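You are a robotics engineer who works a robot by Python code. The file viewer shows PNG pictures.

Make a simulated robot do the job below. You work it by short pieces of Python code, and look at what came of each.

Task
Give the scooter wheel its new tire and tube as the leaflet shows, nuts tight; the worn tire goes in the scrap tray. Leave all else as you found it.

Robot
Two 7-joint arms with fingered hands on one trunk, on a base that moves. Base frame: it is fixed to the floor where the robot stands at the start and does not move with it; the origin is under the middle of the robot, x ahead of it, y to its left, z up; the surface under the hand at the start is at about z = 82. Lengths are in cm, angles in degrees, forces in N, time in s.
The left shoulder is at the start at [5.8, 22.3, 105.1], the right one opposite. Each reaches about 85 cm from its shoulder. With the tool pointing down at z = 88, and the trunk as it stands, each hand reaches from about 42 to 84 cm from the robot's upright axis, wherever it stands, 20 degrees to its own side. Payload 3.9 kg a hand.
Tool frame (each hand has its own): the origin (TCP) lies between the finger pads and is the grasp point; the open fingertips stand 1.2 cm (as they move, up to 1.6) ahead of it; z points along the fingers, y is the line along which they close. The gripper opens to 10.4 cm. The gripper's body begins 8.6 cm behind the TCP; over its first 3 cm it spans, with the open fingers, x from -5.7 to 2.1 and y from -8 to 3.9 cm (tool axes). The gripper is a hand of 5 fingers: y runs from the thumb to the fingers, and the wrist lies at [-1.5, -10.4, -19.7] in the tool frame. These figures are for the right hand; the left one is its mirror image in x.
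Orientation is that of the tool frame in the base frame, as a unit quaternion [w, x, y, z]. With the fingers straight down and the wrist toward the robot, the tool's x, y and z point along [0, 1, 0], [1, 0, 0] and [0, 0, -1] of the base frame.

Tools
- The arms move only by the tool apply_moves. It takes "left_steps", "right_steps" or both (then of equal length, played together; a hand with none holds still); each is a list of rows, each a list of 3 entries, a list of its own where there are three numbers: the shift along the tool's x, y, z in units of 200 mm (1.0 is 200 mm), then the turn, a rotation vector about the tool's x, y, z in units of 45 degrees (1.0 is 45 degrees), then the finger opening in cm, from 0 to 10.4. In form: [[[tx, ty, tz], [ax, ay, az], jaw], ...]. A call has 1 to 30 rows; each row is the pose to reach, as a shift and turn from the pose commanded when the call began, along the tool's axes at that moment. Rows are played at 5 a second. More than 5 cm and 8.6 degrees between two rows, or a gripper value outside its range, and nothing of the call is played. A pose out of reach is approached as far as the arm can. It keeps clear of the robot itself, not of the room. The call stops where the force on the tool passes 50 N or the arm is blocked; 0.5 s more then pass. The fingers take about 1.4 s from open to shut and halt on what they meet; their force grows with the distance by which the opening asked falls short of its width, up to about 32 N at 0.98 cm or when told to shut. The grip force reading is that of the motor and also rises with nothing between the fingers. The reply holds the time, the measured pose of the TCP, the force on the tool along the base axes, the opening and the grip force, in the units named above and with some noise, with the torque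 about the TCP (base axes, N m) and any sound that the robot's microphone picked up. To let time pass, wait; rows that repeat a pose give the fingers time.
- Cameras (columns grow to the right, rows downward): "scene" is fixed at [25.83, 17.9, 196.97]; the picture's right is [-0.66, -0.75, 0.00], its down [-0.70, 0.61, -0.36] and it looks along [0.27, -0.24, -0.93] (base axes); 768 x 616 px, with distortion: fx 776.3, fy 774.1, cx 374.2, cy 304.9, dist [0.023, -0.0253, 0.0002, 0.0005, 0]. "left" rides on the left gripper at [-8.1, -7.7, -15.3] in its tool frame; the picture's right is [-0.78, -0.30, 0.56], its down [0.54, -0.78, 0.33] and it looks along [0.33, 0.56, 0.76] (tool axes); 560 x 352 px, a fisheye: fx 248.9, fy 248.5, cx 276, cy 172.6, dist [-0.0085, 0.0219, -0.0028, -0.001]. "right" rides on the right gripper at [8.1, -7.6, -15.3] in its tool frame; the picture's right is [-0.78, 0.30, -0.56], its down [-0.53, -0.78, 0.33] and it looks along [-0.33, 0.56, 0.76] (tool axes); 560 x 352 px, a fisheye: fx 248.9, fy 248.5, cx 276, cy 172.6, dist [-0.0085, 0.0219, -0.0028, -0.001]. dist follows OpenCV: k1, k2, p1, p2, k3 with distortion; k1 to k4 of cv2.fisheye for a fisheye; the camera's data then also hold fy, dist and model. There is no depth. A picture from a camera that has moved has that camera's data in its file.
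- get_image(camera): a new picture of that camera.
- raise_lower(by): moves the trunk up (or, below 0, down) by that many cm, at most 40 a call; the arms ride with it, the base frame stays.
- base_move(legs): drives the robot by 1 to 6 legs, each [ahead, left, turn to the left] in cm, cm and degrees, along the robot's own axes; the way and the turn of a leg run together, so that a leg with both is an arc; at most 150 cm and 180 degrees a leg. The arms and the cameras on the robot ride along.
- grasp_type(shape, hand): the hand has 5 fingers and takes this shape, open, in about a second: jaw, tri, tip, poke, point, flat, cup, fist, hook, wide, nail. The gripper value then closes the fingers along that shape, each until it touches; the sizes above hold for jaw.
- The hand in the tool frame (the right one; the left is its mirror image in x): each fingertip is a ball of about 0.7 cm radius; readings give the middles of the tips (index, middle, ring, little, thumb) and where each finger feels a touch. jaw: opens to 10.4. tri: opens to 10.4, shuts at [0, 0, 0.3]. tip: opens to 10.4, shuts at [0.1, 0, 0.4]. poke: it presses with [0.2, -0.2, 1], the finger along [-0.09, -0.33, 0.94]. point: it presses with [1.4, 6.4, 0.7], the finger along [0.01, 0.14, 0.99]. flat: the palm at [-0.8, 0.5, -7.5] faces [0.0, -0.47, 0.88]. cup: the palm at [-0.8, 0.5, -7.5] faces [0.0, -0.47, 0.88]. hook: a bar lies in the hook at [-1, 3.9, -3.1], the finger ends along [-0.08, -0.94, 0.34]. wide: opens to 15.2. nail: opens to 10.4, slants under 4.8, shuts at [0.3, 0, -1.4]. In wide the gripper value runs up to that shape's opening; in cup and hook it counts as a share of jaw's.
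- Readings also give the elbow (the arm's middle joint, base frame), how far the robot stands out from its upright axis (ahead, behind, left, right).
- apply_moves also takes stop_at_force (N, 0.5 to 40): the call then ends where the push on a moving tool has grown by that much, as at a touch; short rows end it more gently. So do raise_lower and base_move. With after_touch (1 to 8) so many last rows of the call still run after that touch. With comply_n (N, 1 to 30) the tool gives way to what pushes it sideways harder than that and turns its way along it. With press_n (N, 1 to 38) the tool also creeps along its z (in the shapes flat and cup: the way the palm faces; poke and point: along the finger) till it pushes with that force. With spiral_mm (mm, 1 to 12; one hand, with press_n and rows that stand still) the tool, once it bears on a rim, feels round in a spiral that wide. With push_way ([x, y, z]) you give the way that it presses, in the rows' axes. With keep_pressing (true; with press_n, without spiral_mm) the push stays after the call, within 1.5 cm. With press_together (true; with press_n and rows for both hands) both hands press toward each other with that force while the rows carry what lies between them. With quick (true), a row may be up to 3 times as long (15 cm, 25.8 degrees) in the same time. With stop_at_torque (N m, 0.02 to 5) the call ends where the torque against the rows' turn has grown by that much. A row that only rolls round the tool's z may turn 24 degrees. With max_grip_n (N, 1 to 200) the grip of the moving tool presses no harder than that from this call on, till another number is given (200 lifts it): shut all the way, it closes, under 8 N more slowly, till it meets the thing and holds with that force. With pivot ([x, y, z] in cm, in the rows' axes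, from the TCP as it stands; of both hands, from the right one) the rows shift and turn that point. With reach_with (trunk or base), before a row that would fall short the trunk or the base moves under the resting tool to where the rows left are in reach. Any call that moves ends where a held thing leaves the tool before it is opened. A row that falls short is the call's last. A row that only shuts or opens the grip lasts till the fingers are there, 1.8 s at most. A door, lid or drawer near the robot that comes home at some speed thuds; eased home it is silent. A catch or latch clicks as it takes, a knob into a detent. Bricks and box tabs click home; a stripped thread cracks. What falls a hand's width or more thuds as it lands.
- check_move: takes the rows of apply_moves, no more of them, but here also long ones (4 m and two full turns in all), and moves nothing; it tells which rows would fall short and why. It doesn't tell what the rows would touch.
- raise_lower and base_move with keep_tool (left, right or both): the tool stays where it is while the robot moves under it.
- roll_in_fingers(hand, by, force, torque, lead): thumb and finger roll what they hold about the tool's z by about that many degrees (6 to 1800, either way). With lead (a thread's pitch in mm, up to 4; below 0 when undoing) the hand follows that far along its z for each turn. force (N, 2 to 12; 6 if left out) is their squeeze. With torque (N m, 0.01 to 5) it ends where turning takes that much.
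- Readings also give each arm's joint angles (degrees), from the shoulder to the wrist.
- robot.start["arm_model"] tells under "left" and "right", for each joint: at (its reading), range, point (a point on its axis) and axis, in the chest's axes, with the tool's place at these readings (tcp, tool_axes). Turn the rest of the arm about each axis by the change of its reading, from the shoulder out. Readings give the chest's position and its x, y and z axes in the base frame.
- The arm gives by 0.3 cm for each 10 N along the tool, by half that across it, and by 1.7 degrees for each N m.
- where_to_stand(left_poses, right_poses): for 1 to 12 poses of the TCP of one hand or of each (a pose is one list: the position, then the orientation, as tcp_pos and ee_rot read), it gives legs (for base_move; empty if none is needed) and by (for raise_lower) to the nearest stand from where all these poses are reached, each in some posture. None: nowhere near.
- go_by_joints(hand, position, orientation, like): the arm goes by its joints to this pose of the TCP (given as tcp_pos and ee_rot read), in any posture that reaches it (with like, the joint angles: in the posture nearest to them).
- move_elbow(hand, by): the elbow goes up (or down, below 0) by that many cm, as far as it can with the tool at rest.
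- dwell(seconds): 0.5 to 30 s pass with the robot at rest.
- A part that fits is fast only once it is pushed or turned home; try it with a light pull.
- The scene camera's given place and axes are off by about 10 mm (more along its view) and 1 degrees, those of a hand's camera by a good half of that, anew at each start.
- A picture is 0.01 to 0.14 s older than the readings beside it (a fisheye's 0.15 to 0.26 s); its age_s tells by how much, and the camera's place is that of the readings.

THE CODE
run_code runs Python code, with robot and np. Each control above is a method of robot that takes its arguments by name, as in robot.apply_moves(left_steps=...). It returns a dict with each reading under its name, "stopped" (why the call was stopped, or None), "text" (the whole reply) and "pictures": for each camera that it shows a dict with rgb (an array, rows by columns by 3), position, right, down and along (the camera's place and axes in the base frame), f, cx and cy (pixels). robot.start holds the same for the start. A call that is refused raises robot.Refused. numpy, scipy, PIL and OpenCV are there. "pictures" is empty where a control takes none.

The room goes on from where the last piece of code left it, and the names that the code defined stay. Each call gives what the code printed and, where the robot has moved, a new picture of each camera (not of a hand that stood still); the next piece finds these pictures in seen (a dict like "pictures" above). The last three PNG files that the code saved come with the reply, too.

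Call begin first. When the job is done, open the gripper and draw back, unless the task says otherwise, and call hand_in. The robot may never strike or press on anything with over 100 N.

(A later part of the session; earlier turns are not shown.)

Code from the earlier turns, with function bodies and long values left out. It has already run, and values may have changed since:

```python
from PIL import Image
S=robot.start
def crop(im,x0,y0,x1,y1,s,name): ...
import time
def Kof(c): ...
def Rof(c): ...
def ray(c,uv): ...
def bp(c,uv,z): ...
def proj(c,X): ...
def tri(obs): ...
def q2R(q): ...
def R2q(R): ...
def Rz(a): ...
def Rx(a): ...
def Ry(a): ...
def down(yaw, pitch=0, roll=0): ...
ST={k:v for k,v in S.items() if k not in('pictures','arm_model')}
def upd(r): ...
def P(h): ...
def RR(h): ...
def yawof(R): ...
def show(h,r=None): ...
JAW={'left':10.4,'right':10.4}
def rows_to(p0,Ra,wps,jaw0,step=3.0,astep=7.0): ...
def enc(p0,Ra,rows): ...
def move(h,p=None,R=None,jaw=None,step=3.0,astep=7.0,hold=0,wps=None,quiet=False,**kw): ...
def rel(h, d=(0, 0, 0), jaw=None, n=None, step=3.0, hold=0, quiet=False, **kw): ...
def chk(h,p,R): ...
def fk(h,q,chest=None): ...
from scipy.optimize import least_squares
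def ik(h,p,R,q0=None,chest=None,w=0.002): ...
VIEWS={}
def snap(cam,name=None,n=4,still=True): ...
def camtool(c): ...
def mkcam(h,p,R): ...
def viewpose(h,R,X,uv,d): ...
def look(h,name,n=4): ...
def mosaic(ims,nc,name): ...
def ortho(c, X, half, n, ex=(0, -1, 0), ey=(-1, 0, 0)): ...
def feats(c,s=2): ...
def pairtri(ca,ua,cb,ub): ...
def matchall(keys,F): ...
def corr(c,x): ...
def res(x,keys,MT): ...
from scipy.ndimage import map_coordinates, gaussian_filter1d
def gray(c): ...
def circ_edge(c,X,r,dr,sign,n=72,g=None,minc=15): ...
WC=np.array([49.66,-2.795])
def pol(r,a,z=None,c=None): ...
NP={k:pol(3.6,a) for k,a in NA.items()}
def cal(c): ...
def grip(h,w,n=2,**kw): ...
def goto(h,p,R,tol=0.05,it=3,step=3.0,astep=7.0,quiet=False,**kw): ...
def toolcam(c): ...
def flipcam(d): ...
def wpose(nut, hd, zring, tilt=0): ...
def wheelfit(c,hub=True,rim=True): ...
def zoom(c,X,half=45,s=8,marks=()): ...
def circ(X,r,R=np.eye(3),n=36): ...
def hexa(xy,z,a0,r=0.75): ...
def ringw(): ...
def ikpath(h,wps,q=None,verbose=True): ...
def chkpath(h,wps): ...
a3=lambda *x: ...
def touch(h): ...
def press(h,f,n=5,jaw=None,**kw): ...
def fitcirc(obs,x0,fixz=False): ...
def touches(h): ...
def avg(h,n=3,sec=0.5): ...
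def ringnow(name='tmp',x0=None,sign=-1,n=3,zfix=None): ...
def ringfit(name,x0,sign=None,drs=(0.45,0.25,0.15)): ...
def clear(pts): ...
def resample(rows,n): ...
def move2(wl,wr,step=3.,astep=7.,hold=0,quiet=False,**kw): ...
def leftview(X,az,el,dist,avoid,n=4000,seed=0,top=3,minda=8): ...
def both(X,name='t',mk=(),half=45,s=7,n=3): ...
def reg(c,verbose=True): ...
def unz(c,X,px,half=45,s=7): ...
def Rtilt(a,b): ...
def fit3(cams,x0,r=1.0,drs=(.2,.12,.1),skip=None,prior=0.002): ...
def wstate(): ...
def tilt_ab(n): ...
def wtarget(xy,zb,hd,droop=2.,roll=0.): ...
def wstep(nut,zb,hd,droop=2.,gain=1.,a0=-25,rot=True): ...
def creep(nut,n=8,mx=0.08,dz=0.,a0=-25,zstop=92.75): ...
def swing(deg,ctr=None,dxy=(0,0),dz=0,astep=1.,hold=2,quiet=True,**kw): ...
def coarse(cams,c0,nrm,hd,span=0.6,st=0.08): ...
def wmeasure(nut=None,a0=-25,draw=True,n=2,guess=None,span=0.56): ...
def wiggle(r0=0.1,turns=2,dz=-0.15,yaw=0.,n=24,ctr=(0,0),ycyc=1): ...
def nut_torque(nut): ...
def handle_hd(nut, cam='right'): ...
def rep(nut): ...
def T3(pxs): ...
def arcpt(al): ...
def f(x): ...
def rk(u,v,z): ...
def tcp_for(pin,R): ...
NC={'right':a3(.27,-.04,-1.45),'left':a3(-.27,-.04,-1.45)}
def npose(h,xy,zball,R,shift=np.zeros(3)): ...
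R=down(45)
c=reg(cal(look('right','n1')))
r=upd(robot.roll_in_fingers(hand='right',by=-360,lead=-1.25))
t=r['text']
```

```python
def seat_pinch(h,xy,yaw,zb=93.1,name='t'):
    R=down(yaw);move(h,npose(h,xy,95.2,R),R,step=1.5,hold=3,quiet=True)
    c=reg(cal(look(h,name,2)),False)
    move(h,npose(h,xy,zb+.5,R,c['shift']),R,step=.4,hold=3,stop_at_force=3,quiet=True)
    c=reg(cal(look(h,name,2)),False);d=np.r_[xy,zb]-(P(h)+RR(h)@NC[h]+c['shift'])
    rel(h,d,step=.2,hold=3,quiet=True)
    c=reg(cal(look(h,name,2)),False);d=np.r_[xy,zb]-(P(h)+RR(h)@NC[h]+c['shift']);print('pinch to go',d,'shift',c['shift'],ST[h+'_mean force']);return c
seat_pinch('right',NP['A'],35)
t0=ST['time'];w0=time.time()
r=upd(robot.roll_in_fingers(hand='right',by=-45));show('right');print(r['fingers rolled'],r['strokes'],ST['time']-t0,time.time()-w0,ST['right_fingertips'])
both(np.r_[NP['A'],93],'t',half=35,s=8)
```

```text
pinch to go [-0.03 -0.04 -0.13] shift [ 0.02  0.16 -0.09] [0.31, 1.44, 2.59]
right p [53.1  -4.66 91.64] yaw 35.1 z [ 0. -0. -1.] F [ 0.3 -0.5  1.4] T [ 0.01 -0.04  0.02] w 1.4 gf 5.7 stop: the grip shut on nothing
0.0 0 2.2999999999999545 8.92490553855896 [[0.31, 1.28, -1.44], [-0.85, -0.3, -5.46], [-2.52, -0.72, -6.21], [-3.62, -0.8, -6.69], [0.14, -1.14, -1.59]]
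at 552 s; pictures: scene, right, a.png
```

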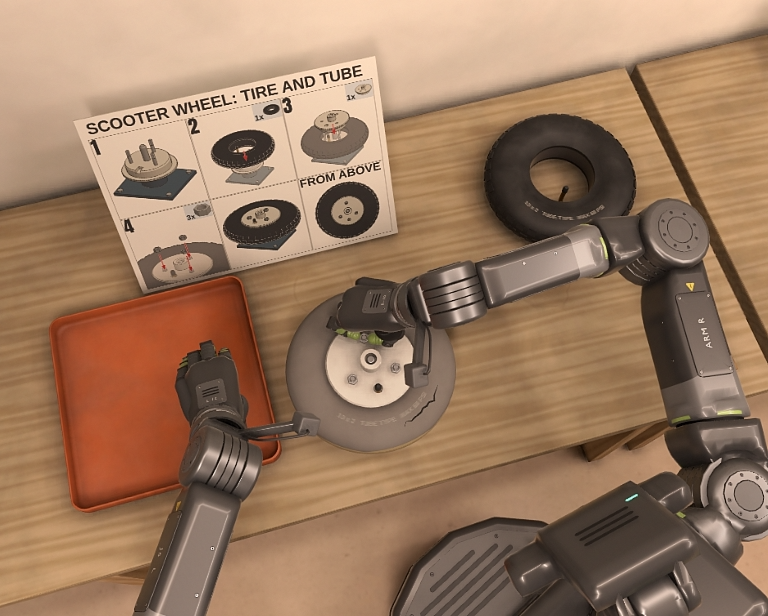

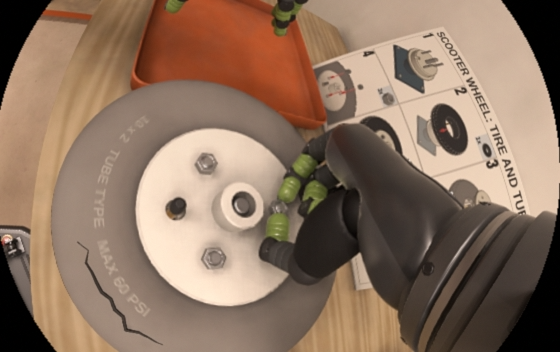

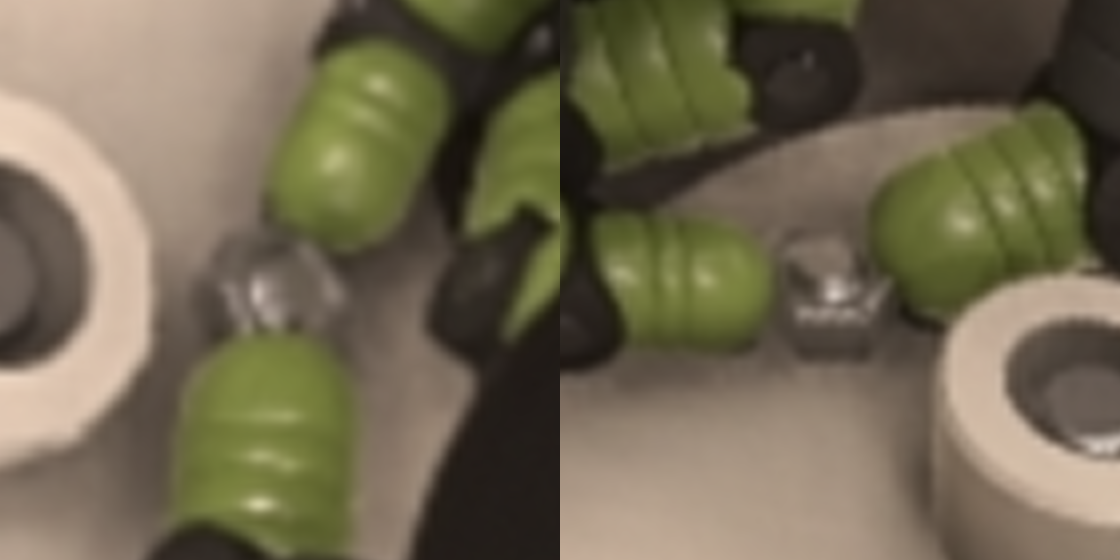

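```python
def hexangle(c,xy,z,r0=0.55,r1=0.85):
    # corner direction (mod 60) of a nut seen from near above
    t=np.arange(120)*np.pi/60;rr=np.linspace(r0,r1,8);g=gray(c)
    pts=np.array([[xy[0]+r*np.cos(a),xy[1]+r*np.sin(a),z] for a in t for r in rr]);uv=proj(c,pts)
    v=map_coordinates(g,[uv[:,1],uv[:,0]],order=1).reshape(120,8)[:,3:7].mean(1);z6=np.mean(-v*np.exp(6j*t))
    return np.degrees(np.angle(z6))/6,abs(z6)
def turn(h,deg,ctr_tool,dz=0.,jaw=None,astep=8.,hold=1,dxy=(0,0),**kw):
    if jaw is not None: JAW[h]=jaw
    p0,R0_=P(h),RR(h);C=p0+R0_@ctr_tool;n=max(1,int(np.ceil(abs(deg)/astep)))
    rows=[(C+Rz(deg*i/n)@(p0-C)+np.r_[dxy,dz]*i/n,Rz(deg*i/n)@R0_,JAW[h]) for i in range(1,n+1)];rows+=[rows[-1]]*hold
    return upd(robot.apply_moves(**{h+'_steps':enc(p0,R0_,rows)},**kw))
grip('right',2.2,2);rel('right',[0,0,.08],hold=1,quiet=True)
grip('right',0,3,max_grip_n=6);show('right');print(touch('right'),ST['right_fingertips'])
ims=[]
for i in range(3):
    c=cal(snap('left',n=2));ims.append(zoom(c,np.r_[NP['A'],93],25,8))
    turn('right',20,NC['right'],hold=2);show('right');print(touch('right'))
c=cal(snap('left',n=2));ims.append(zoom(c,np.r_[NP['A'],93],25,8));mosaic(ims,4,'a.png')
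```

```text
right p [53.09 -4.6  91.69] yaw 34.9 z [-0. -0. -1.] F [2.2 1.3 1.5] T [ 0.04 -0.01 -0.02] w 1.17 gf 5.8 stop: None
right_touch: [[0.33, 0.89, -1.03], -, -, -, [0.41, -0.67, -1.45]] [[0.32, 1.2, -1.44], [-0.93, -0.37, -4.94], [-2.48, -0.69, -5.77], [-3.6, -0.85, -6.38], [0.29, -1.27, -1.67]]
right p [53.28 -4.5  91.85] yaw 55.1 z [ 0.  0. -1.] F [3.  0.8 0.6] T [-0.04  0.03 -0.04] w 0.97 gf 6.2 stop: None
right_touch: [[0.21, 0.73, -1.0], -, -, -, [0.35, -0.6, -1.28]]
right p [53.23 -4.55 91.75] yaw 75.2 z [-0.  0. -1.] F [2.7 2.8 0.4] T [-0.03  0.01  0.  ] w 1.02 gf 6.1 stop: None
right_touch: [[0.17, 0.66, -1.09], -, -, -, [0.16, -0.62, -1.18]]
right p [53.26 -4.23 91.7 ] yaw 95.3 z [ 0. -0. -1.] F [1.5 2.9 2.5] T [-0.04  0.04 -0.04] w 1.02 gf 5.6 stop: None
right_touch: [[0.19, 0.62, -1.23], -, -, -, [0.04, -0.69, -1.13]]
at 559 s; pictures: scene, right, a.png
```

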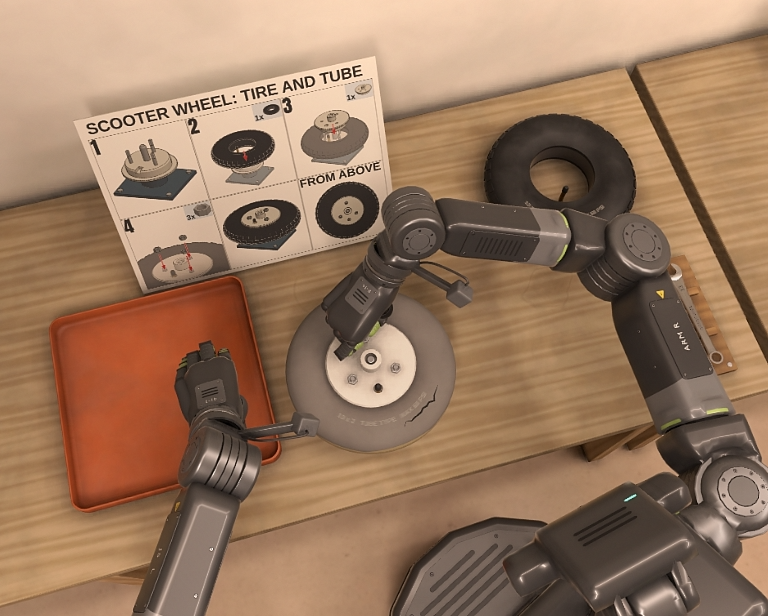

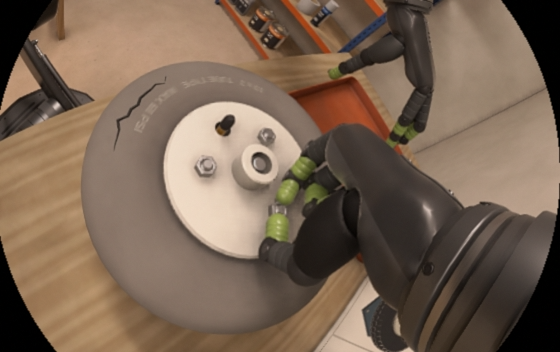

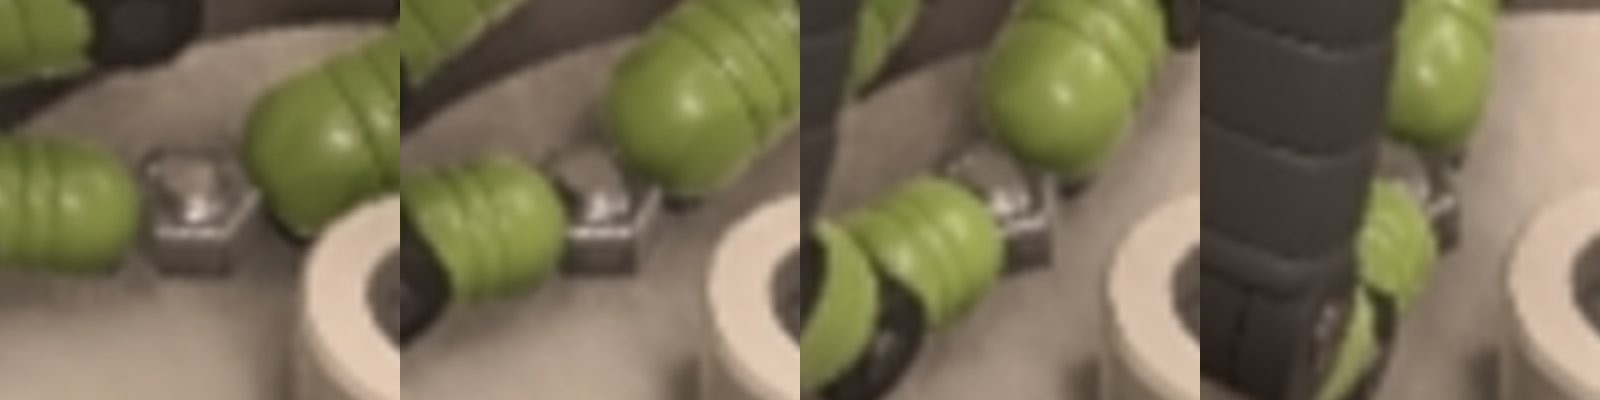

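```python
from scipy.spatial import ConvexHull
def nutfit(cams,xy,rises,angs=np.arange(0,60,2.),zb0=92.31,hn=0.65,dxy=((0,0),)):
    best=[]
    G=[(c,gray(c),(c['rgbf'][...,1]-c['rgbf'][...,2])/(c['rgbf'].mean(2)+5)) for c in cams]
    for d in dxy:
      for rs in rises:
        for a in angs:
            v=np.array([pol(.74,a+60*i,z,np.array(xy)+d) for z in(zb0+rs+.03,zb0+rs+hn-.03) for i in range(6)]);sc=0
            for c,g,gr in G:
                uv=proj(c,v);H=uv[ConvexHull(uv).vertices];E=np.roll(H,-1,0)-H;L=np.linalg.norm(E,axis=1);N=np.c_[E[:,1],-E[:,0]]/L[:,None]
                t=np.array([.1,.3,.5,.7,.9]);pt=(H[:,None]+E[:,None]*t[None,:,None]).reshape(-1,2);nn=np.repeat(N,5,0);w=np.repeat(L,5)
                o=pt+nn*.9;i_=pt-nn*.9;f=lambda im,u:map_coordinates(im,[u[:,1],u[:,0]],order=1,mode='nearest')
                ok=(f(gr,o)<.35)&(f(gr,i_)<.35);sc+=(np.clip(f(g,o)-f(g,i_),-10,45)*w*ok).sum()/w.sum()
            best.append((sc,a,rs,d))
    return max(best,key=lambda b:b[0])
def nutmarks(xy,a,rs): return [(hexa(xy,92.31+rs,a),(255,255,0)),(hexa(xy,92.96+rs,a),(255,0,0))]
def stroke(h,deg,dz=0.,opening=2.1,force=9,n=5,back=True,adj=(0,0,0),pull=0.):
    # shut, turn about the pinch, open, turn back
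    R0_=RR(h);p0=np.zeros(3);C=R0_@NC[h]
    def at(f,j,z=None): return (C+Rz(deg*f)@(p0-C)+a3(0,0,dz*f if z is None else z)+np.array(adj)*f,Rz(deg*f)@R0_,j)
    rows=[at(0,0)]*2+[at(i/n,0) for i in range(1,n+1)]+[at(1,0)]*2
    r=upd(robot.apply_moves(**{h+'_steps':enc(p0,R0_,rows)},max_grip_n=force,quick=True));JAW[h]=0
    info=dict(F=np.array(ST.get(h+'_mean force')),w=ST[h+'_gripper_width'],t=touches(h),stop=r['stopped'])
    if r['stopped'] or not back: return info
    pe,Re,_=at(1,0)
    rows=[at(1,opening)]*2+[at(1-i/n,opening,dz) for i in range(1,n+1)]+[at(0,opening,dz)]
    r=upd(robot.apply_moves(**{h+'_steps':enc(pe,Re,rows)},quick=True));JAW[h]=opening;info['stop']=r['stopped'];return info
NC={'right':a3(.22,0,-1.45),'left':a3(-.22,0,-1.45)}
grip('right',2.3,2);turn('right',-60,NC['right'],dz=.1,hold=2)
cl=reg(cal(snap('left',n=2)));LSH=cl['shift']
def leftc(n=2):
    c=cal(snap('left',n=n));c['position']=c['position']+LSH;return c
def gauge(xy,rises,h='right',ims=None,other=True):
    cs=[reg(cal(snap(h,n=2)),False)]+([leftc()] if other else []);b=nutfit(cs,xy,rises)
    if ims is not None: ims.append(zoom(cs[-1],np.r_[xy,93],20,7,nutmarks(xy,b[1],b[2])))
    off=P(h)+RR(h)@NC[h]+cs[0]['shift']-np.r_[xy,0]
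    return b[1],round(b[2],2),round(b[0],1),off
ims=[];print(gauge(NP['A'],np.arange(0,.2,.05),ims=ims),yawof(RR('right')))
for k in range(3):
    t0=ST['time'];w0=time.time();i=stroke('right',60);print(i,ST['time']-t0,time.time()-w0);print(gauge(NP['A'],np.arange(0,.2,.05),ims=ims),yawof(RR('right')))
    if i['stop']: break
mosaic(ims,4,'a.png')
```

```text
reg left [-0.11  0.04 -0.2 ] res 0.011
(np.float64(6.0), np.float64(0.0), np.float64(11.9), array([ 0.22, -0.07, 93.21])) 34.819213860990565
{'F': array([2.51, 2.88, 2.34]), 'w': 0.82, 't': [array([ 0.17,  0.59, -1.01]), None, None, None, array([ 0.12, -0.67, -0.98])], 'stop': None} 6.199999999999932 9.607602596282959
(np.float64(2.0), np.float64(0.05), np.float64(11.9), array([ 0.07, -0.07, 93.23])) 34.71744363411368
{'F': array([3.4 , 2.18, 1.44]), 'w': 0.81, 't': [array([ 0.21,  0.57, -0.98]), None, None, None, array([ 0.08, -0.75, -1.  ])], 'stop': None} 5.899999999999977 8.32892894744873
(np.float64(6.0), np.float64(0.1), np.float64(5.8), array([ 0.19,  0.15, 93.26])) 34.87235045626968
{'F': array([0.31, 2.73, 1.91]), 'w': 0.8, 't': [array([ 0.04,  0.59, -1.02]), None, None, None, array([ 0.  , -0.78, -0.98])], 'stop': None} 6.0 12.042238712310791
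(np.float64(2.0), np.float64(0.1), np.float64(5.2), array([ 0.12, -0.07, 93.02])) 34.71766828616055
at 582 s; pictures: scene, right, a.png
```

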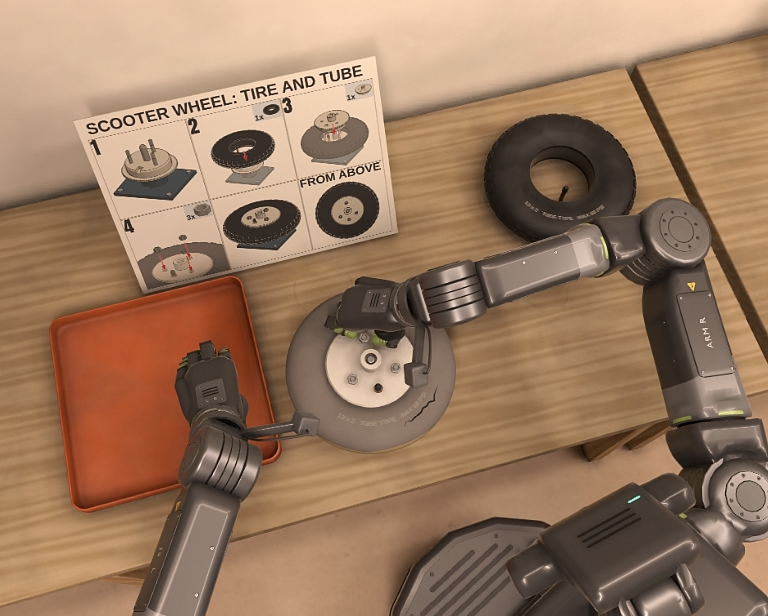

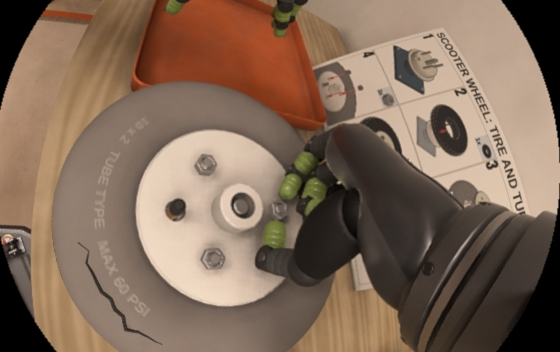

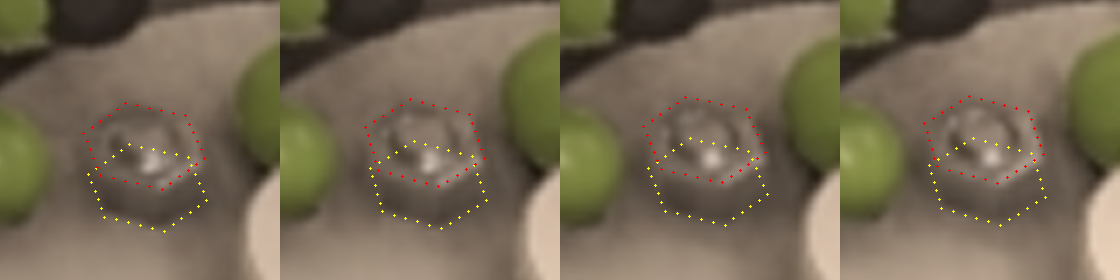

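```python
def strokes(h,xy,n,rise,deg=60,every=3,other=True,ims=None,yaw0=None,zmin=93.12):
    for k in range(n):
        i=stroke(h,deg);rise+=0.125*deg/360
        if i['stop']: print('STOP',i);return rise,False
        if k%every==every-1 or k==n-1:
            a,rs,sc,off=gauge(xy,np.arange(max(0,rise-.16),rise+.17,.04),h,ims,other);zb=max(zmin,92.75+rise)
            print(k,'rise %.2f'%rise,'seen',a,rs,sc,'off',off,'F',i['F'],'w',i['w'],'tz',[None if t is None else round(t[2],2) for t in (i['t'][0],i['t'][4])])
            d=np.clip(np.r_[-off[:2],zb-off[2]]*.5,-.15,.15)
            if yaw0 is not None and abs(yawof(RR(h))-yaw0)>1.5: turn(h,yaw0-yawof(RR(h)),NC[h],dz=d[2],dxy=d[:2])
            elif np.linalg.norm(d)>.04: rel(h,d,quiet=True)
    return rise,True
ims=[];riseA,ok=strokes('right',NP['A'],18,0.1,ims=ims,yaw0=35);mosaic(ims,6,'a.png')
```

```text
2 rise 0.16 seen 48.0 0.0 1.3 off [ 0.02 -0.06 93.4 ] F [ 0.72  1.97 -0.11] w 0.92 tz [np.float64(-1.1), np.float64(-1.15)]
5 rise 0.23 seen 30.0 0.07 -0.5 off [ 0.15  0.06 93.07] F [0.32 1.47 0.8 ] w 1.14 tz [np.float64(-1.36), np.float64(-1.59)]
8 rise 0.29 seen 38.0 0.13 -0.2 off [-0.02 -0.2  93.18] F [2.24 1.68 1.3 ] w 0.83 tz [np.float64(-1.33), np.float64(-1.53)]
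11 rise 0.35 seen 50.0 0.19 3.2 off [ 0.16 -0.06 93.08] F [2.36 2.26 1.15] w 0.94 tz [np.float64(-1.41), np.float64(-1.58)]
14 rise 0.41 seen 34.0 0.25 0.1 off [-0.11  0.07 93.12] F [2.23 1.32 1.52] w 0.85 tz [np.float64(-1.44), np.float64(-1.53)]
17 rise 0.47 seen 30.0 0.31 -1.9 off [ 0.01  0.08 93.05] F [2.95 1.47 1.36] w 0.97 tz [np.float64(-1.44), np.float64(-1.64)]
at 689 s; pictures: scene, a.png
```

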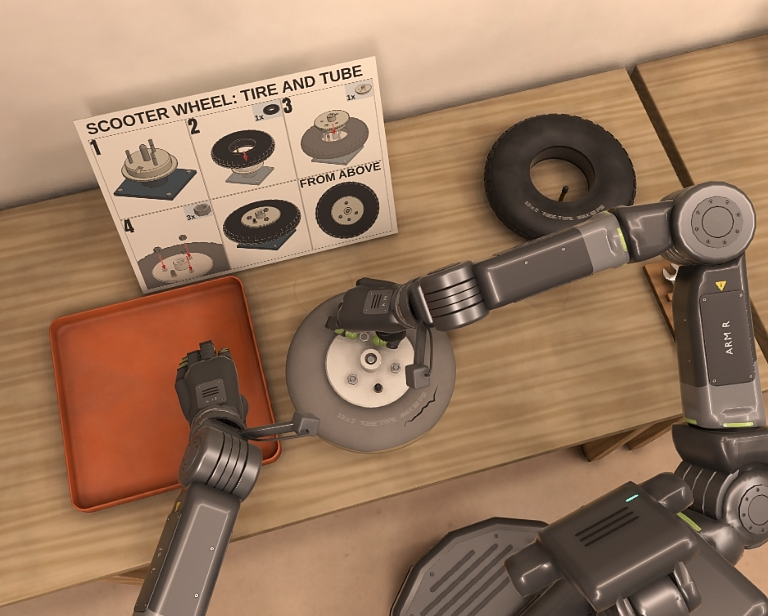

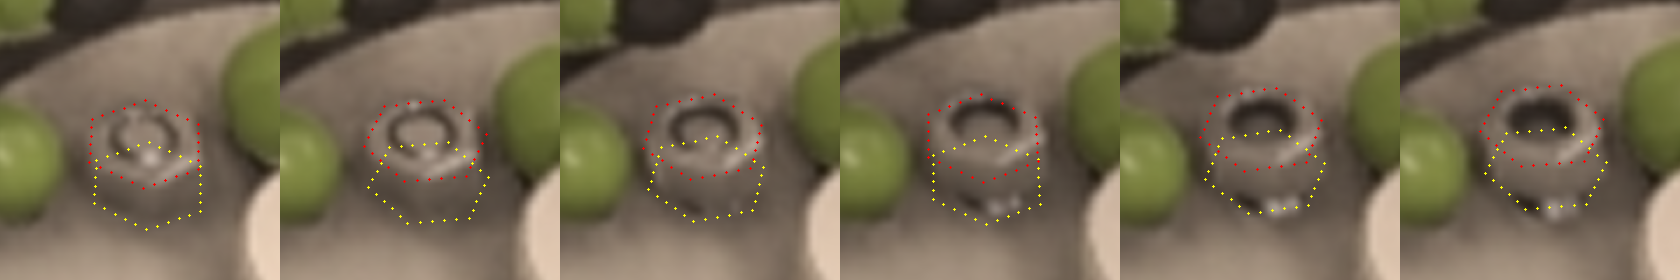

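```python
def pinchoff(h,xy):
    c=reg(cal(snap(h,n=2)),False);return P(h)+RR(h)@NC[h]+c['shift']-np.r_[xy,0]
def undo(h,xy,n,rise,yaw0,pullfrom=0.5,deg=60,zmin=93.12,every=3,ims=None):
    for k in range(n):
        if rise<pullfrom:
            i=stroke(h,deg);rise+=0.125*deg/360
            if i['stop']: print('STOP',i);return rise,'stop'
        else:
            i=stroke(h,deg,back=False);rise+=0.125*deg/360
            if i['stop']: print('STOP',i);return rise,'stop'
            r=rel(h,[0,0,.35],n=2,hold=2,quiet=True);Fp=np.array(ST[h+'_mean force']);print(k,'rise %.2f'%rise,'F',i['F'],'pull',Fp,'w',ST[h+'_gripper_width'],r['stopped'] or '')
            if r['stopped']: return rise,'stop'
            if Fp[2]>-1.3: return rise,'free?'
            rel(h,[0,0,-.35],n=2,quiet=True);grip(h,2.1,2);turn(h,-deg,NC[h],astep=12,quick=True)
        if k%every==every-1 or k==n-1:
            off=pinchoff(h,xy);zb=max(zmin,92.75+rise);d=np.clip(np.r_[-off[:2],zb-off[2]]*.5,-.15,.15)
            if rise<pullfrom+.03: print(k,'rise %.2f'%rise,'off',off,'F',i['F'],'w',i['w'],'tz',[None if t is None else float(round(t[2],2)) for t in (i['t'][0],i['t'][4])])
            if ims is not None: ims.append(zoom(leftc() if h=='right' else cal(snap(h,n=2)),np.r_[xy,93.2],20,6))
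            if abs(yawof(RR(h))-yaw0)>1.5: turn(h,yaw0-yawof(RR(h)),NC[h],dz=d[2],dxy=d[:2])
            elif np.linalg.norm(d)>.04: rel(h,d,quiet=True)
    return rise,'more'
ims=[];riseA,st=undo('right',NP['A'],24,riseA,35,pullfrom=.45,ims=ims);print(riseA,st)
ims.append(zoom(leftc(),np.r_[NP['A'],93.2],20,6));mosaic(ims,5,'a.png')
```

```text
0 rise 0.50 F [ 0.03 -0.75  0.83] pull [-0.12  0.   -0.28] w 0.98 
0.4958333333333332 free?
at 692 s; pictures: scene, right, a.png
```

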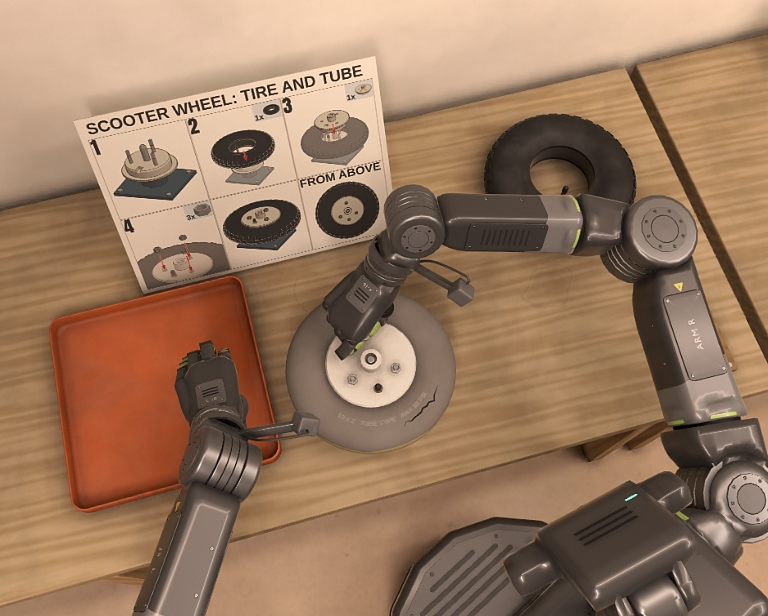

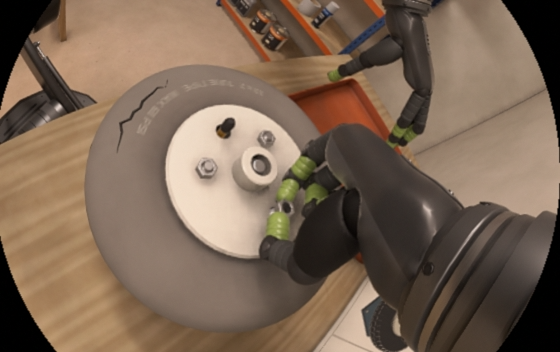

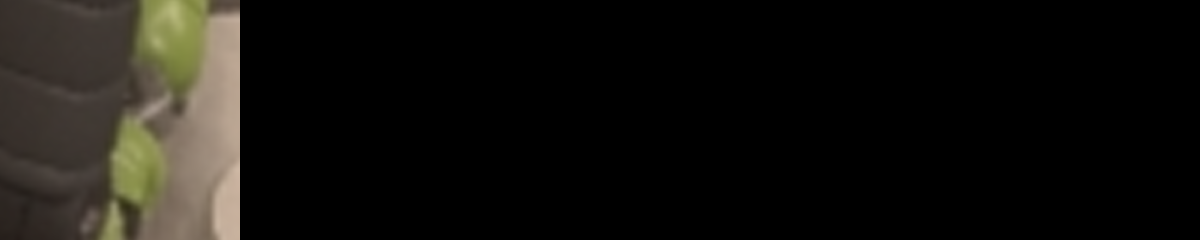

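```python
r=rel('right',[0,0,1.2],step=.3,hold=1,stop_at_force=3,max_grip_n=6);print(touch('right'))
if not r['stopped']:
    turn('right',-55,NC['right'],dz=.5,hold=2);show('right');print(touch('right'))
both(np.r_[NP['A'],94],'t',half=35,s=8);
```

```text
right p [53.3  -4.26 93.39] yaw 95.0 z [-0. -0. -1.] F [-0.2  0.6  0.6] T [0.   0.03 0.02] w 1.03 gf 5.9 stop: None
right_touch: [[0.27, 0.71, -1.39], -, -, -, [0.31, -0.66, -1.54]]
right p [53.25 -4.77 93.79] yaw 39.8 z [-0.    0.01 -1.  ] F [ 0.3 -0.6  0.3] T [-0.02 -0.04  0.01] w 1.03 gf 6.6 stop: None
right_touch: [[0.36, 0.68, -1.32], -, -, -, [0.29, -0.59, -1.49]]
at 696 s; pictures: scene, right, a.png
```

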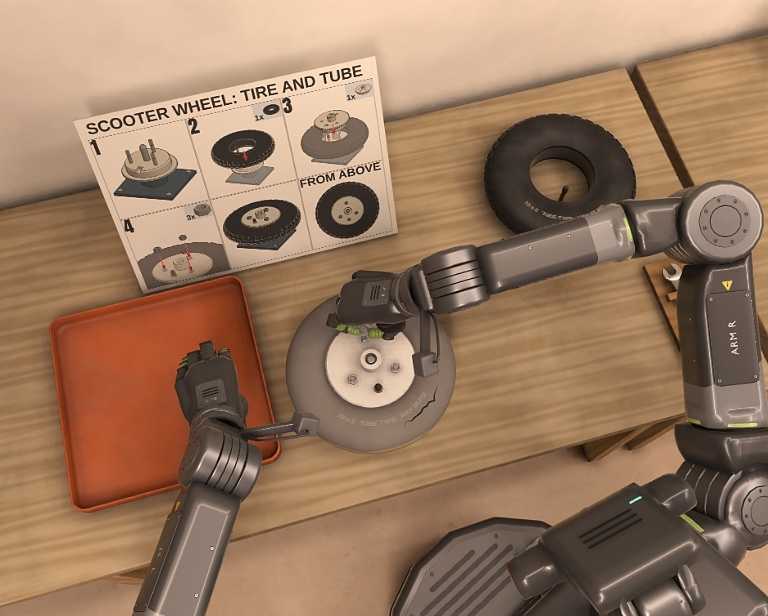

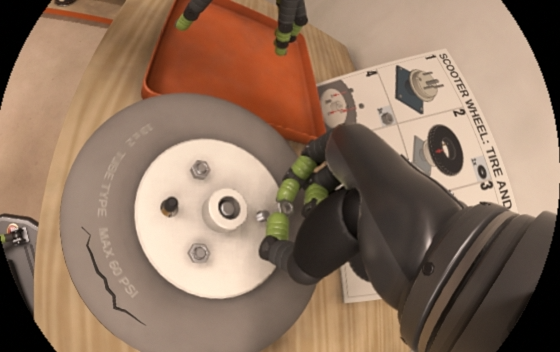

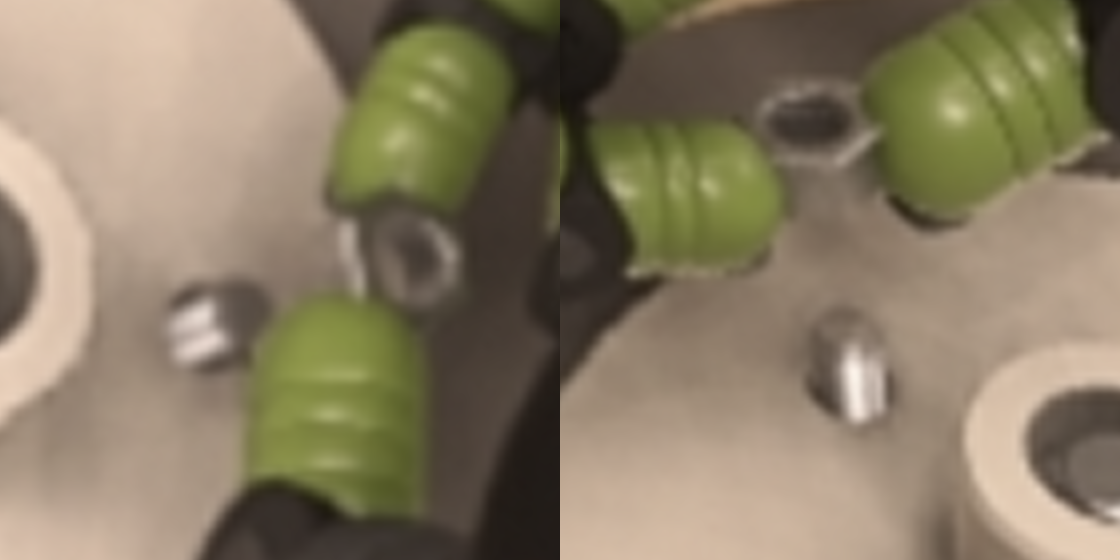

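```python
def putnut(h,xy,yaw,via=None):
    R=down(yaw);p=npose(h,xy,83.6,R)
    wps=[(P(h)+[0,0,max(0,95-P(h)[2])],RR(h))]+([] if via is None else via)+[(np.r_[p[:2],94],R),(p+[0,0,1.0],R)]
    r=move(h,wps=wps,step=2.5,hold=1,quiet=True)
    if r['stopped']: print(r['stopped']);return False
    rel(h,[0,0,-1.6],step=.4,quiet=True);press(h,2,5)
    grip(h,1.6,2);grip(h,2.6,2);rel(h,[0,0,5],step=1.5,hold=2,quiet=True)
    c=cal(snap(h));Image.fromarray(ortho(c,np.r_[xy,82.5],3,400)).save('a.png');return True
PUT={'A':np.array([46.5,-25.]),'C':np.array([43.5,-30.]),'B':np.array([40.,-24.5])}
putnut('right',PUT['A'],30);print(ST['right_joint angles'])
```

```text
right p [ 46.39 -25.22  81.33] yaw 30.2 z [-0. -0. -1.] F [ 0.6  0.6 -0.7] T [-0.03  0.02 -0.02] w 1.07 gf 6.3 stop: None
right_touch: [[0.34, 0.67, -1.38], -, -, -, [0.31, -0.64, -1.46]]
[130.1, 73.4, -114.1, 124.8, 83.7, -53.8, 24.3]
at 706 s; pictures: scene, right, a.png
```

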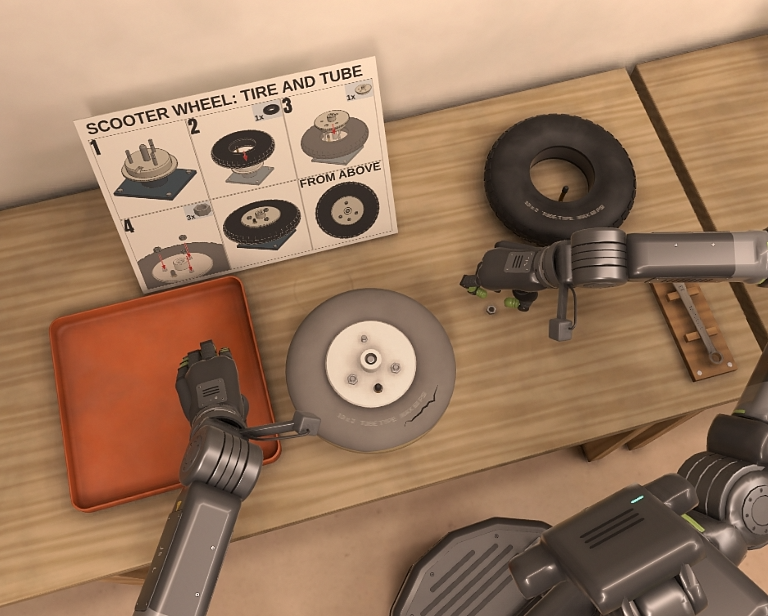

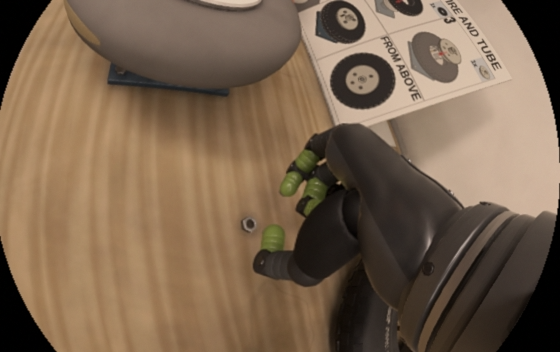

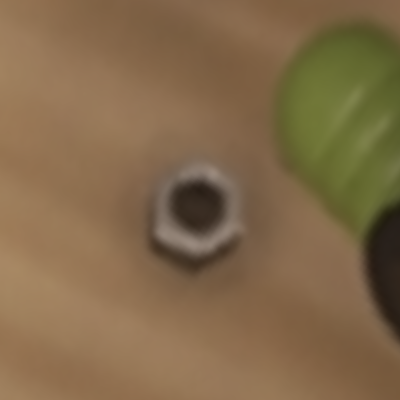

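```python
move('right',a3(45,-30,100),down(20));print(ST['right_joint angles'])
move('left',wps=[(a3(56,13,100),down(-25))])
upd(robot.grasp_type(shape='tip',hand='left'));grip('left',2.4,3);print(ST['left_fingertips'])
NCT={'tip':{'right':a3(.03,-.05,.35),'left':a3(-.03,-.05,.35)},'nail':{'right':a3(.22,0,-1.45),'left':a3(-.22,0,-1.45)}}
NC['left']=NCT['tip']['left']
for y in(-70,-10): print(ik('left',np.r_[NP['C'],93.7],down(y)))
R=down(-58);move('left',npose('left',NP['C'],99,R),R)
c=seat_pinch('left',NP['C'],-58,zb=93.38)
print(nutfit([c],NP['C'],[0]))
Image.fromarray(zoom(c,np.r_[NP['C'],93],45,7,nutmarks(NP['C'],32,0))).save('a.png')
```

```text
right p [ 45.21 -29.96 100.08] yaw 20.2 z [-0.01 -0.   -1.  ] F [-0.3 -0.2 -0.1] T [ 0.01 -0.01 -0.01] w 2.63 gf 0.0 stop: None
[144.0, 75.2, -103.2, 117.5, 97.9, -75.9, 24.0]
left p [55.91 12.97 99.98] yaw -25.1 z [-0.  0. -1.] F [ 0.4 -0.2 -0.3] T [-0.03  0.    0.03] w 10.4 gf 0.1 stop: None
[[0.05, 1.81, 0.4], [0.89, -0.37, -4.71], [2.53, -0.63, -5.53], [3.67, -0.84, -6.22], [0.02, -2.05, 0.26]]
(array([124.98,  24.41, -99.01, 101.51, 107.24, -50.09,   6.3 ]), 0.0007991562334529523)
(array([ 140.87,   11.28, -109.75,  108.7 ,   85.42,  -65.04,   89.87]), 0.0014601119896654475)
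left p [46.84 -4.72 99.38] yaw -58.2 z [ 0.  0. -1.] F [ 1.2  0.4 -0.4] T [ 0.01  0.01 -0.01] w 2.18 gf 0.1 stop: None
Traceback (most recent call last):
  File "code44", line 10, in reg
    s=least_squares(f,np.zeros(3),loss='cauchy',f_scale=.03);c['position']=c['position']+s.x;tot+=s.x
  File "code44", line 9, in f
    return np.r_[np.linalg.norm(bp(d,eh,94.08)[:,:2]-WC,axis=1)-.82,np.linalg.norm(bp(d,er,92.15)[:,:2]-WC,axis=1)-6.36,0.03*(t+tot)]
                                ~~^^^^^^^^^^^^
  File "code2", line 18, in bp
    d=ray(c,uv); P=np.array(c['position'],float)
  File "code2", line 14, in ray
    n=n.reshape(-1,2); d=np.c_[n,np.ones(len(n))]@Rof(c).T
      ^^^^^^^^^
AttributeError: 'NoneType' object has no attribute 'reshape'
at 719 s; pictures: scene, right, left
```

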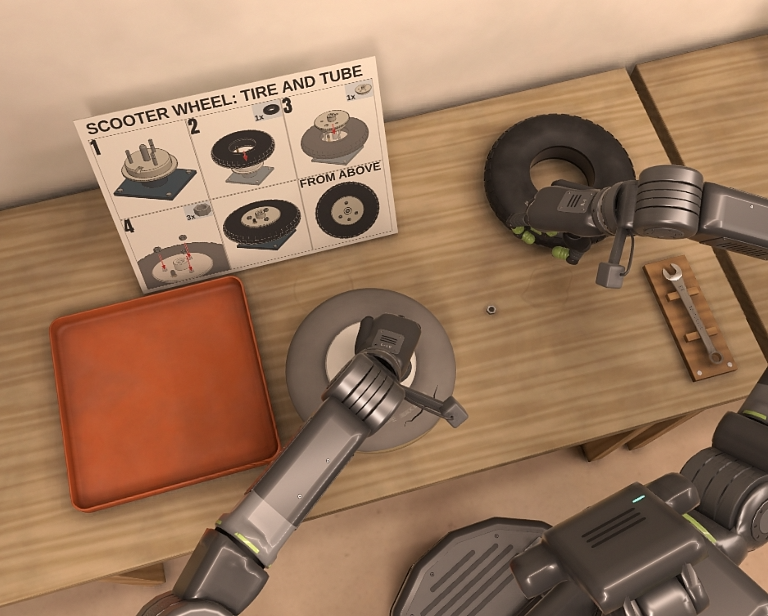

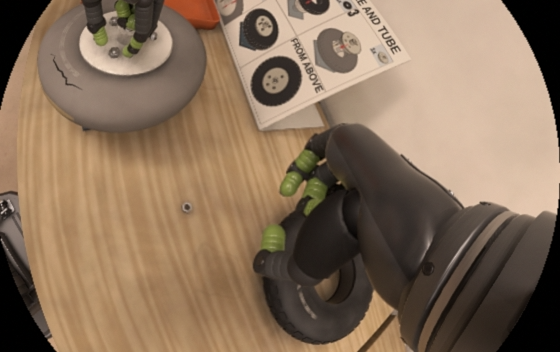

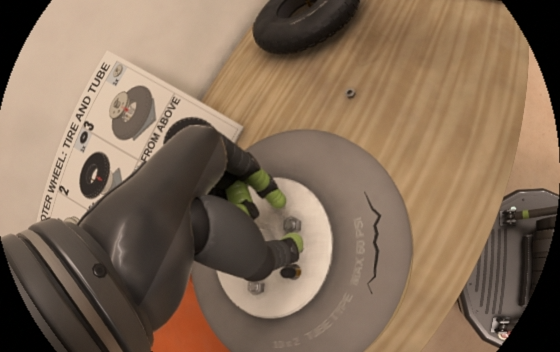

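```python
def samp(im,uv): return map_coordinates(im,[uv[:,1],uv[:,0]],order=1,mode='nearest')
HANDMASK={}
def reg(c,verbose=True,wc=None,zr=92.15,zh=94.08,t0=None):
    wc=WC if wc is None else wc
    c=dict(c);tot=np.zeros(3) if t0 is None else np.array(t0,float);c['position']=c['position']+tot;g=gray(c);I=c['rgbf'];gr=(I[...,1]-I[...,0])/(g+5)
    for drh,drr in((.5,.7),(.25,.3)):
        eh=circ_edge(c,np.r_[wc,zh],.82,drh,1,36,g).reshape(-1,2);er=circ_edge(c,np.r_[wc,zr],6.36,drr,-1,96,g).reshape(-1,2)
        def filt(e,z,sgn,w):
            if len(e)==0: return e
            e=e[(np.hypot(e[:,0]-276,e[:,1]-172)<272)&(e[:,1]>3)&(e[:,1]<348)&(e[:,0]>3)&(e[:,0]<556)]
            if len(e)==0: return e
            X=bp(c,e,z);d=X-np.r_[wc,z];d/=np.linalg.norm(d,axis=1)[:,None];a,b=proj(c,X+sgn*w*d),proj(c,X-sgn*w*d)
            ga,gb=samp(g,a),samp(g,b);ok=(ga>105)&(samp(gr,a)<-.02)&(samp(gr,b)<-.0)&(ga-gb>18)
            if sgn<0: ok&=(gb>0.33*ga)
            return e[ok]
        eh=filt(eh,zh,1,.25);er=filt(er,zr,-1,.35)
        if len(eh)<14: eh=eh[:0]
        if len(er)<10: break
        def f(t):
            d=dict(c);d['position']=c['position']+t
            return np.r_[(np.linalg.norm(bp(d,eh,zh)[:,:2]-wc,axis=1)-.82) if len(eh) else [],np.linalg.norm(bp(d,er,zr)[:,:2]-wc,axis=1)-6.36,0.06*(t+tot)]
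        s=least_squares(f,np.zeros(3),loss='cauchy',f_scale=.03);c['position']=c['position']+s.x;tot=tot+s.x
    c['shift']=tot
    if verbose: print('reg',c['cam'],tot,len(eh),len(er))
    return c
for k in('n1','a2l','a2'): reg(cal(VIEWS[k]))
c=reg(cal(snap('left')))
c=seat_pinch('left',NP['C'],-58,zb=93.38)
print(nutfit([c],NP['C'],[0]))
Image.fromarray(zoom(c,np.r_[NP['C'],93],45,7,nutmarks(NP['C'],32,0)+[(circ(np.r_[WC,92.15],6.36,n=120),(0,255,0))])).save('a.png')
```

```text
reg right [-0.03 -0.03 -0.04] 36 76
reg left [-0.15  0.17 -0.23] 34 60
reg right [-0.14  0.06 -0.09] 36 91
reg left [ 0.02  0.14 -0.13] 0 63
pinch to go [ 0.05 -0.05 -0.09] shift [-0.    0.13 -0.08] [0.01, -0.25, 0.01]
(np.float64(14.159812494084164), np.float64(38.0), 0, (0, 0))
at 724 s; pictures: scene, left, a.png
```

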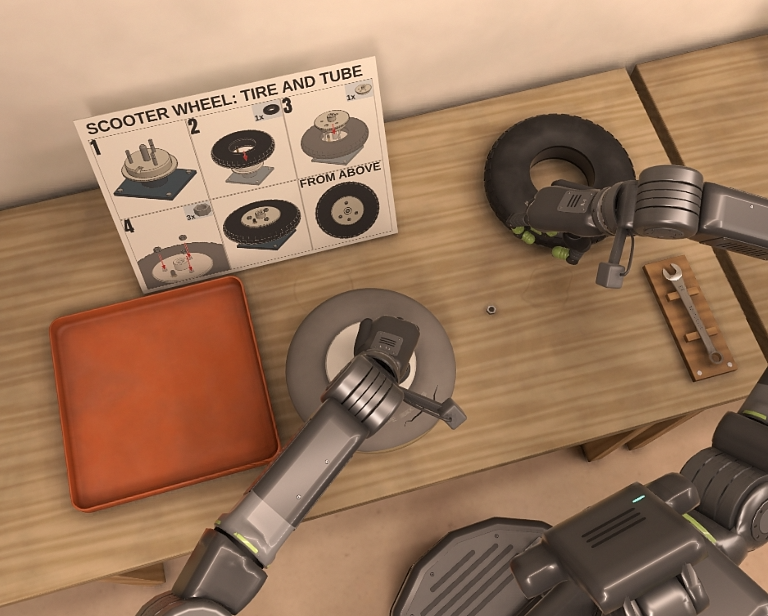

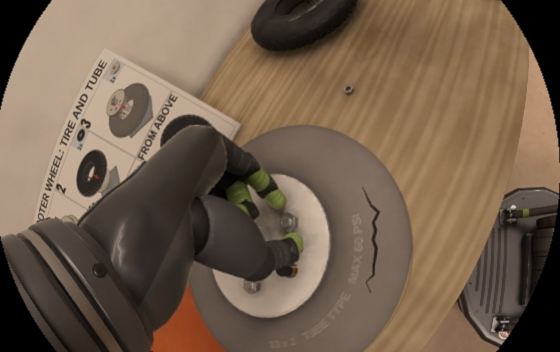

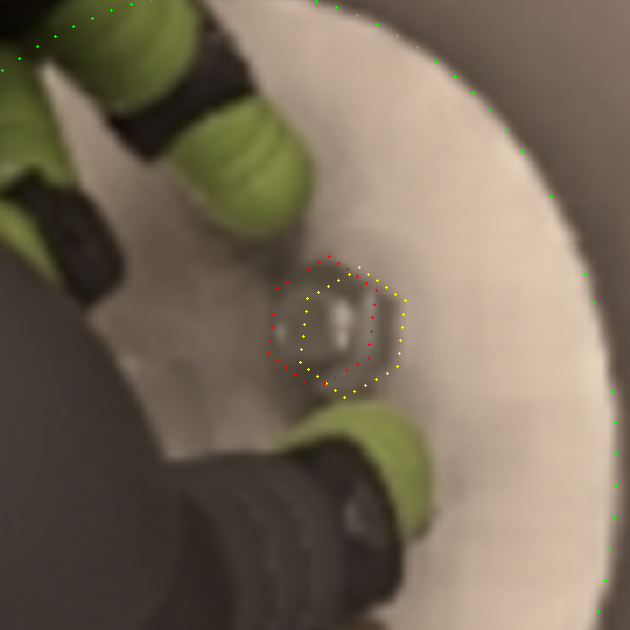

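```python
press('left',2,6);print(pinchoff('left',NP['C']));rel('left',[0,0,.12],hold=2)
ims=[]
grip('left',0,3,max_grip_n=9);a=avg('left',2);print(a['F'],a['T'],a['touch'])
for i in range(3):
    ims.append(ortho(reg(cal(snap('left',n=2)),False),np.r_[NP['C'],92.9],1.6,300))
    turn('left',16,NC['left'],hold=2);a=avg('left',3);print(yawof(RR('left')),a['F'],a['T'],a['touch'],ST['left_gripper_width'])
grip('left',2.1,2);ims.append(ortho(reg(cal(snap('left',n=2)),False),np.r_[NP['C'],92.9],1.6,300));mosaic(ims,4,'a.png')
```

```text
left p [46.64 -4.91 93.6 ] yaw -58.1 z [ 0. -0. -1.] F [ 0.4 -0.6  2. ] T [0.02 0.04 0.03] w 2.64 gf 0.1 stop: None
left_touch: [-, -, -, -, [-0.41, -2.24, 1.19]]
[-0.14 -0.03 93.11]
left p [46.67 -4.92 93.71] yaw -58.2 z [ 0.  0. -1.] F [0.3 0.3 1.3] T [0.04 0.   0.03] w 2.16 gf 0.1 stop: None
[ 0.76 -1.01  4.42] [-0.01 -0.03  0.01] [array([0.08, 0.45, 1.02]), None, None, None, array([ 0.33, -0.62,  0.9 ])]
-41.94745435981171 [ 0.69 -2.4   4.77] [-0.03 -0.02 -0.01] [array([0.09, 0.51, 0.99]), None, None, None, array([ 0.18, -0.59,  0.89])] 0.0
-25.83285202632733 [ 2.77 -2.6   4.48] [-0.05 -0.04 -0.  ] [array([0.09, 0.6 , 1.01]), None, None, None, array([ 0.29, -0.6 ,  0.9 ])] 0.0
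-9.978717712282158 [ 3.61 -2.93  4.67] [-0.01 -0.07 -0.02] [array([0.08, 0.6 , 1.  ]), None, None, None, array([ 0.33, -0.52,  0.91])] 0.0
at 737 s; pictures: scene, left, a.png
```

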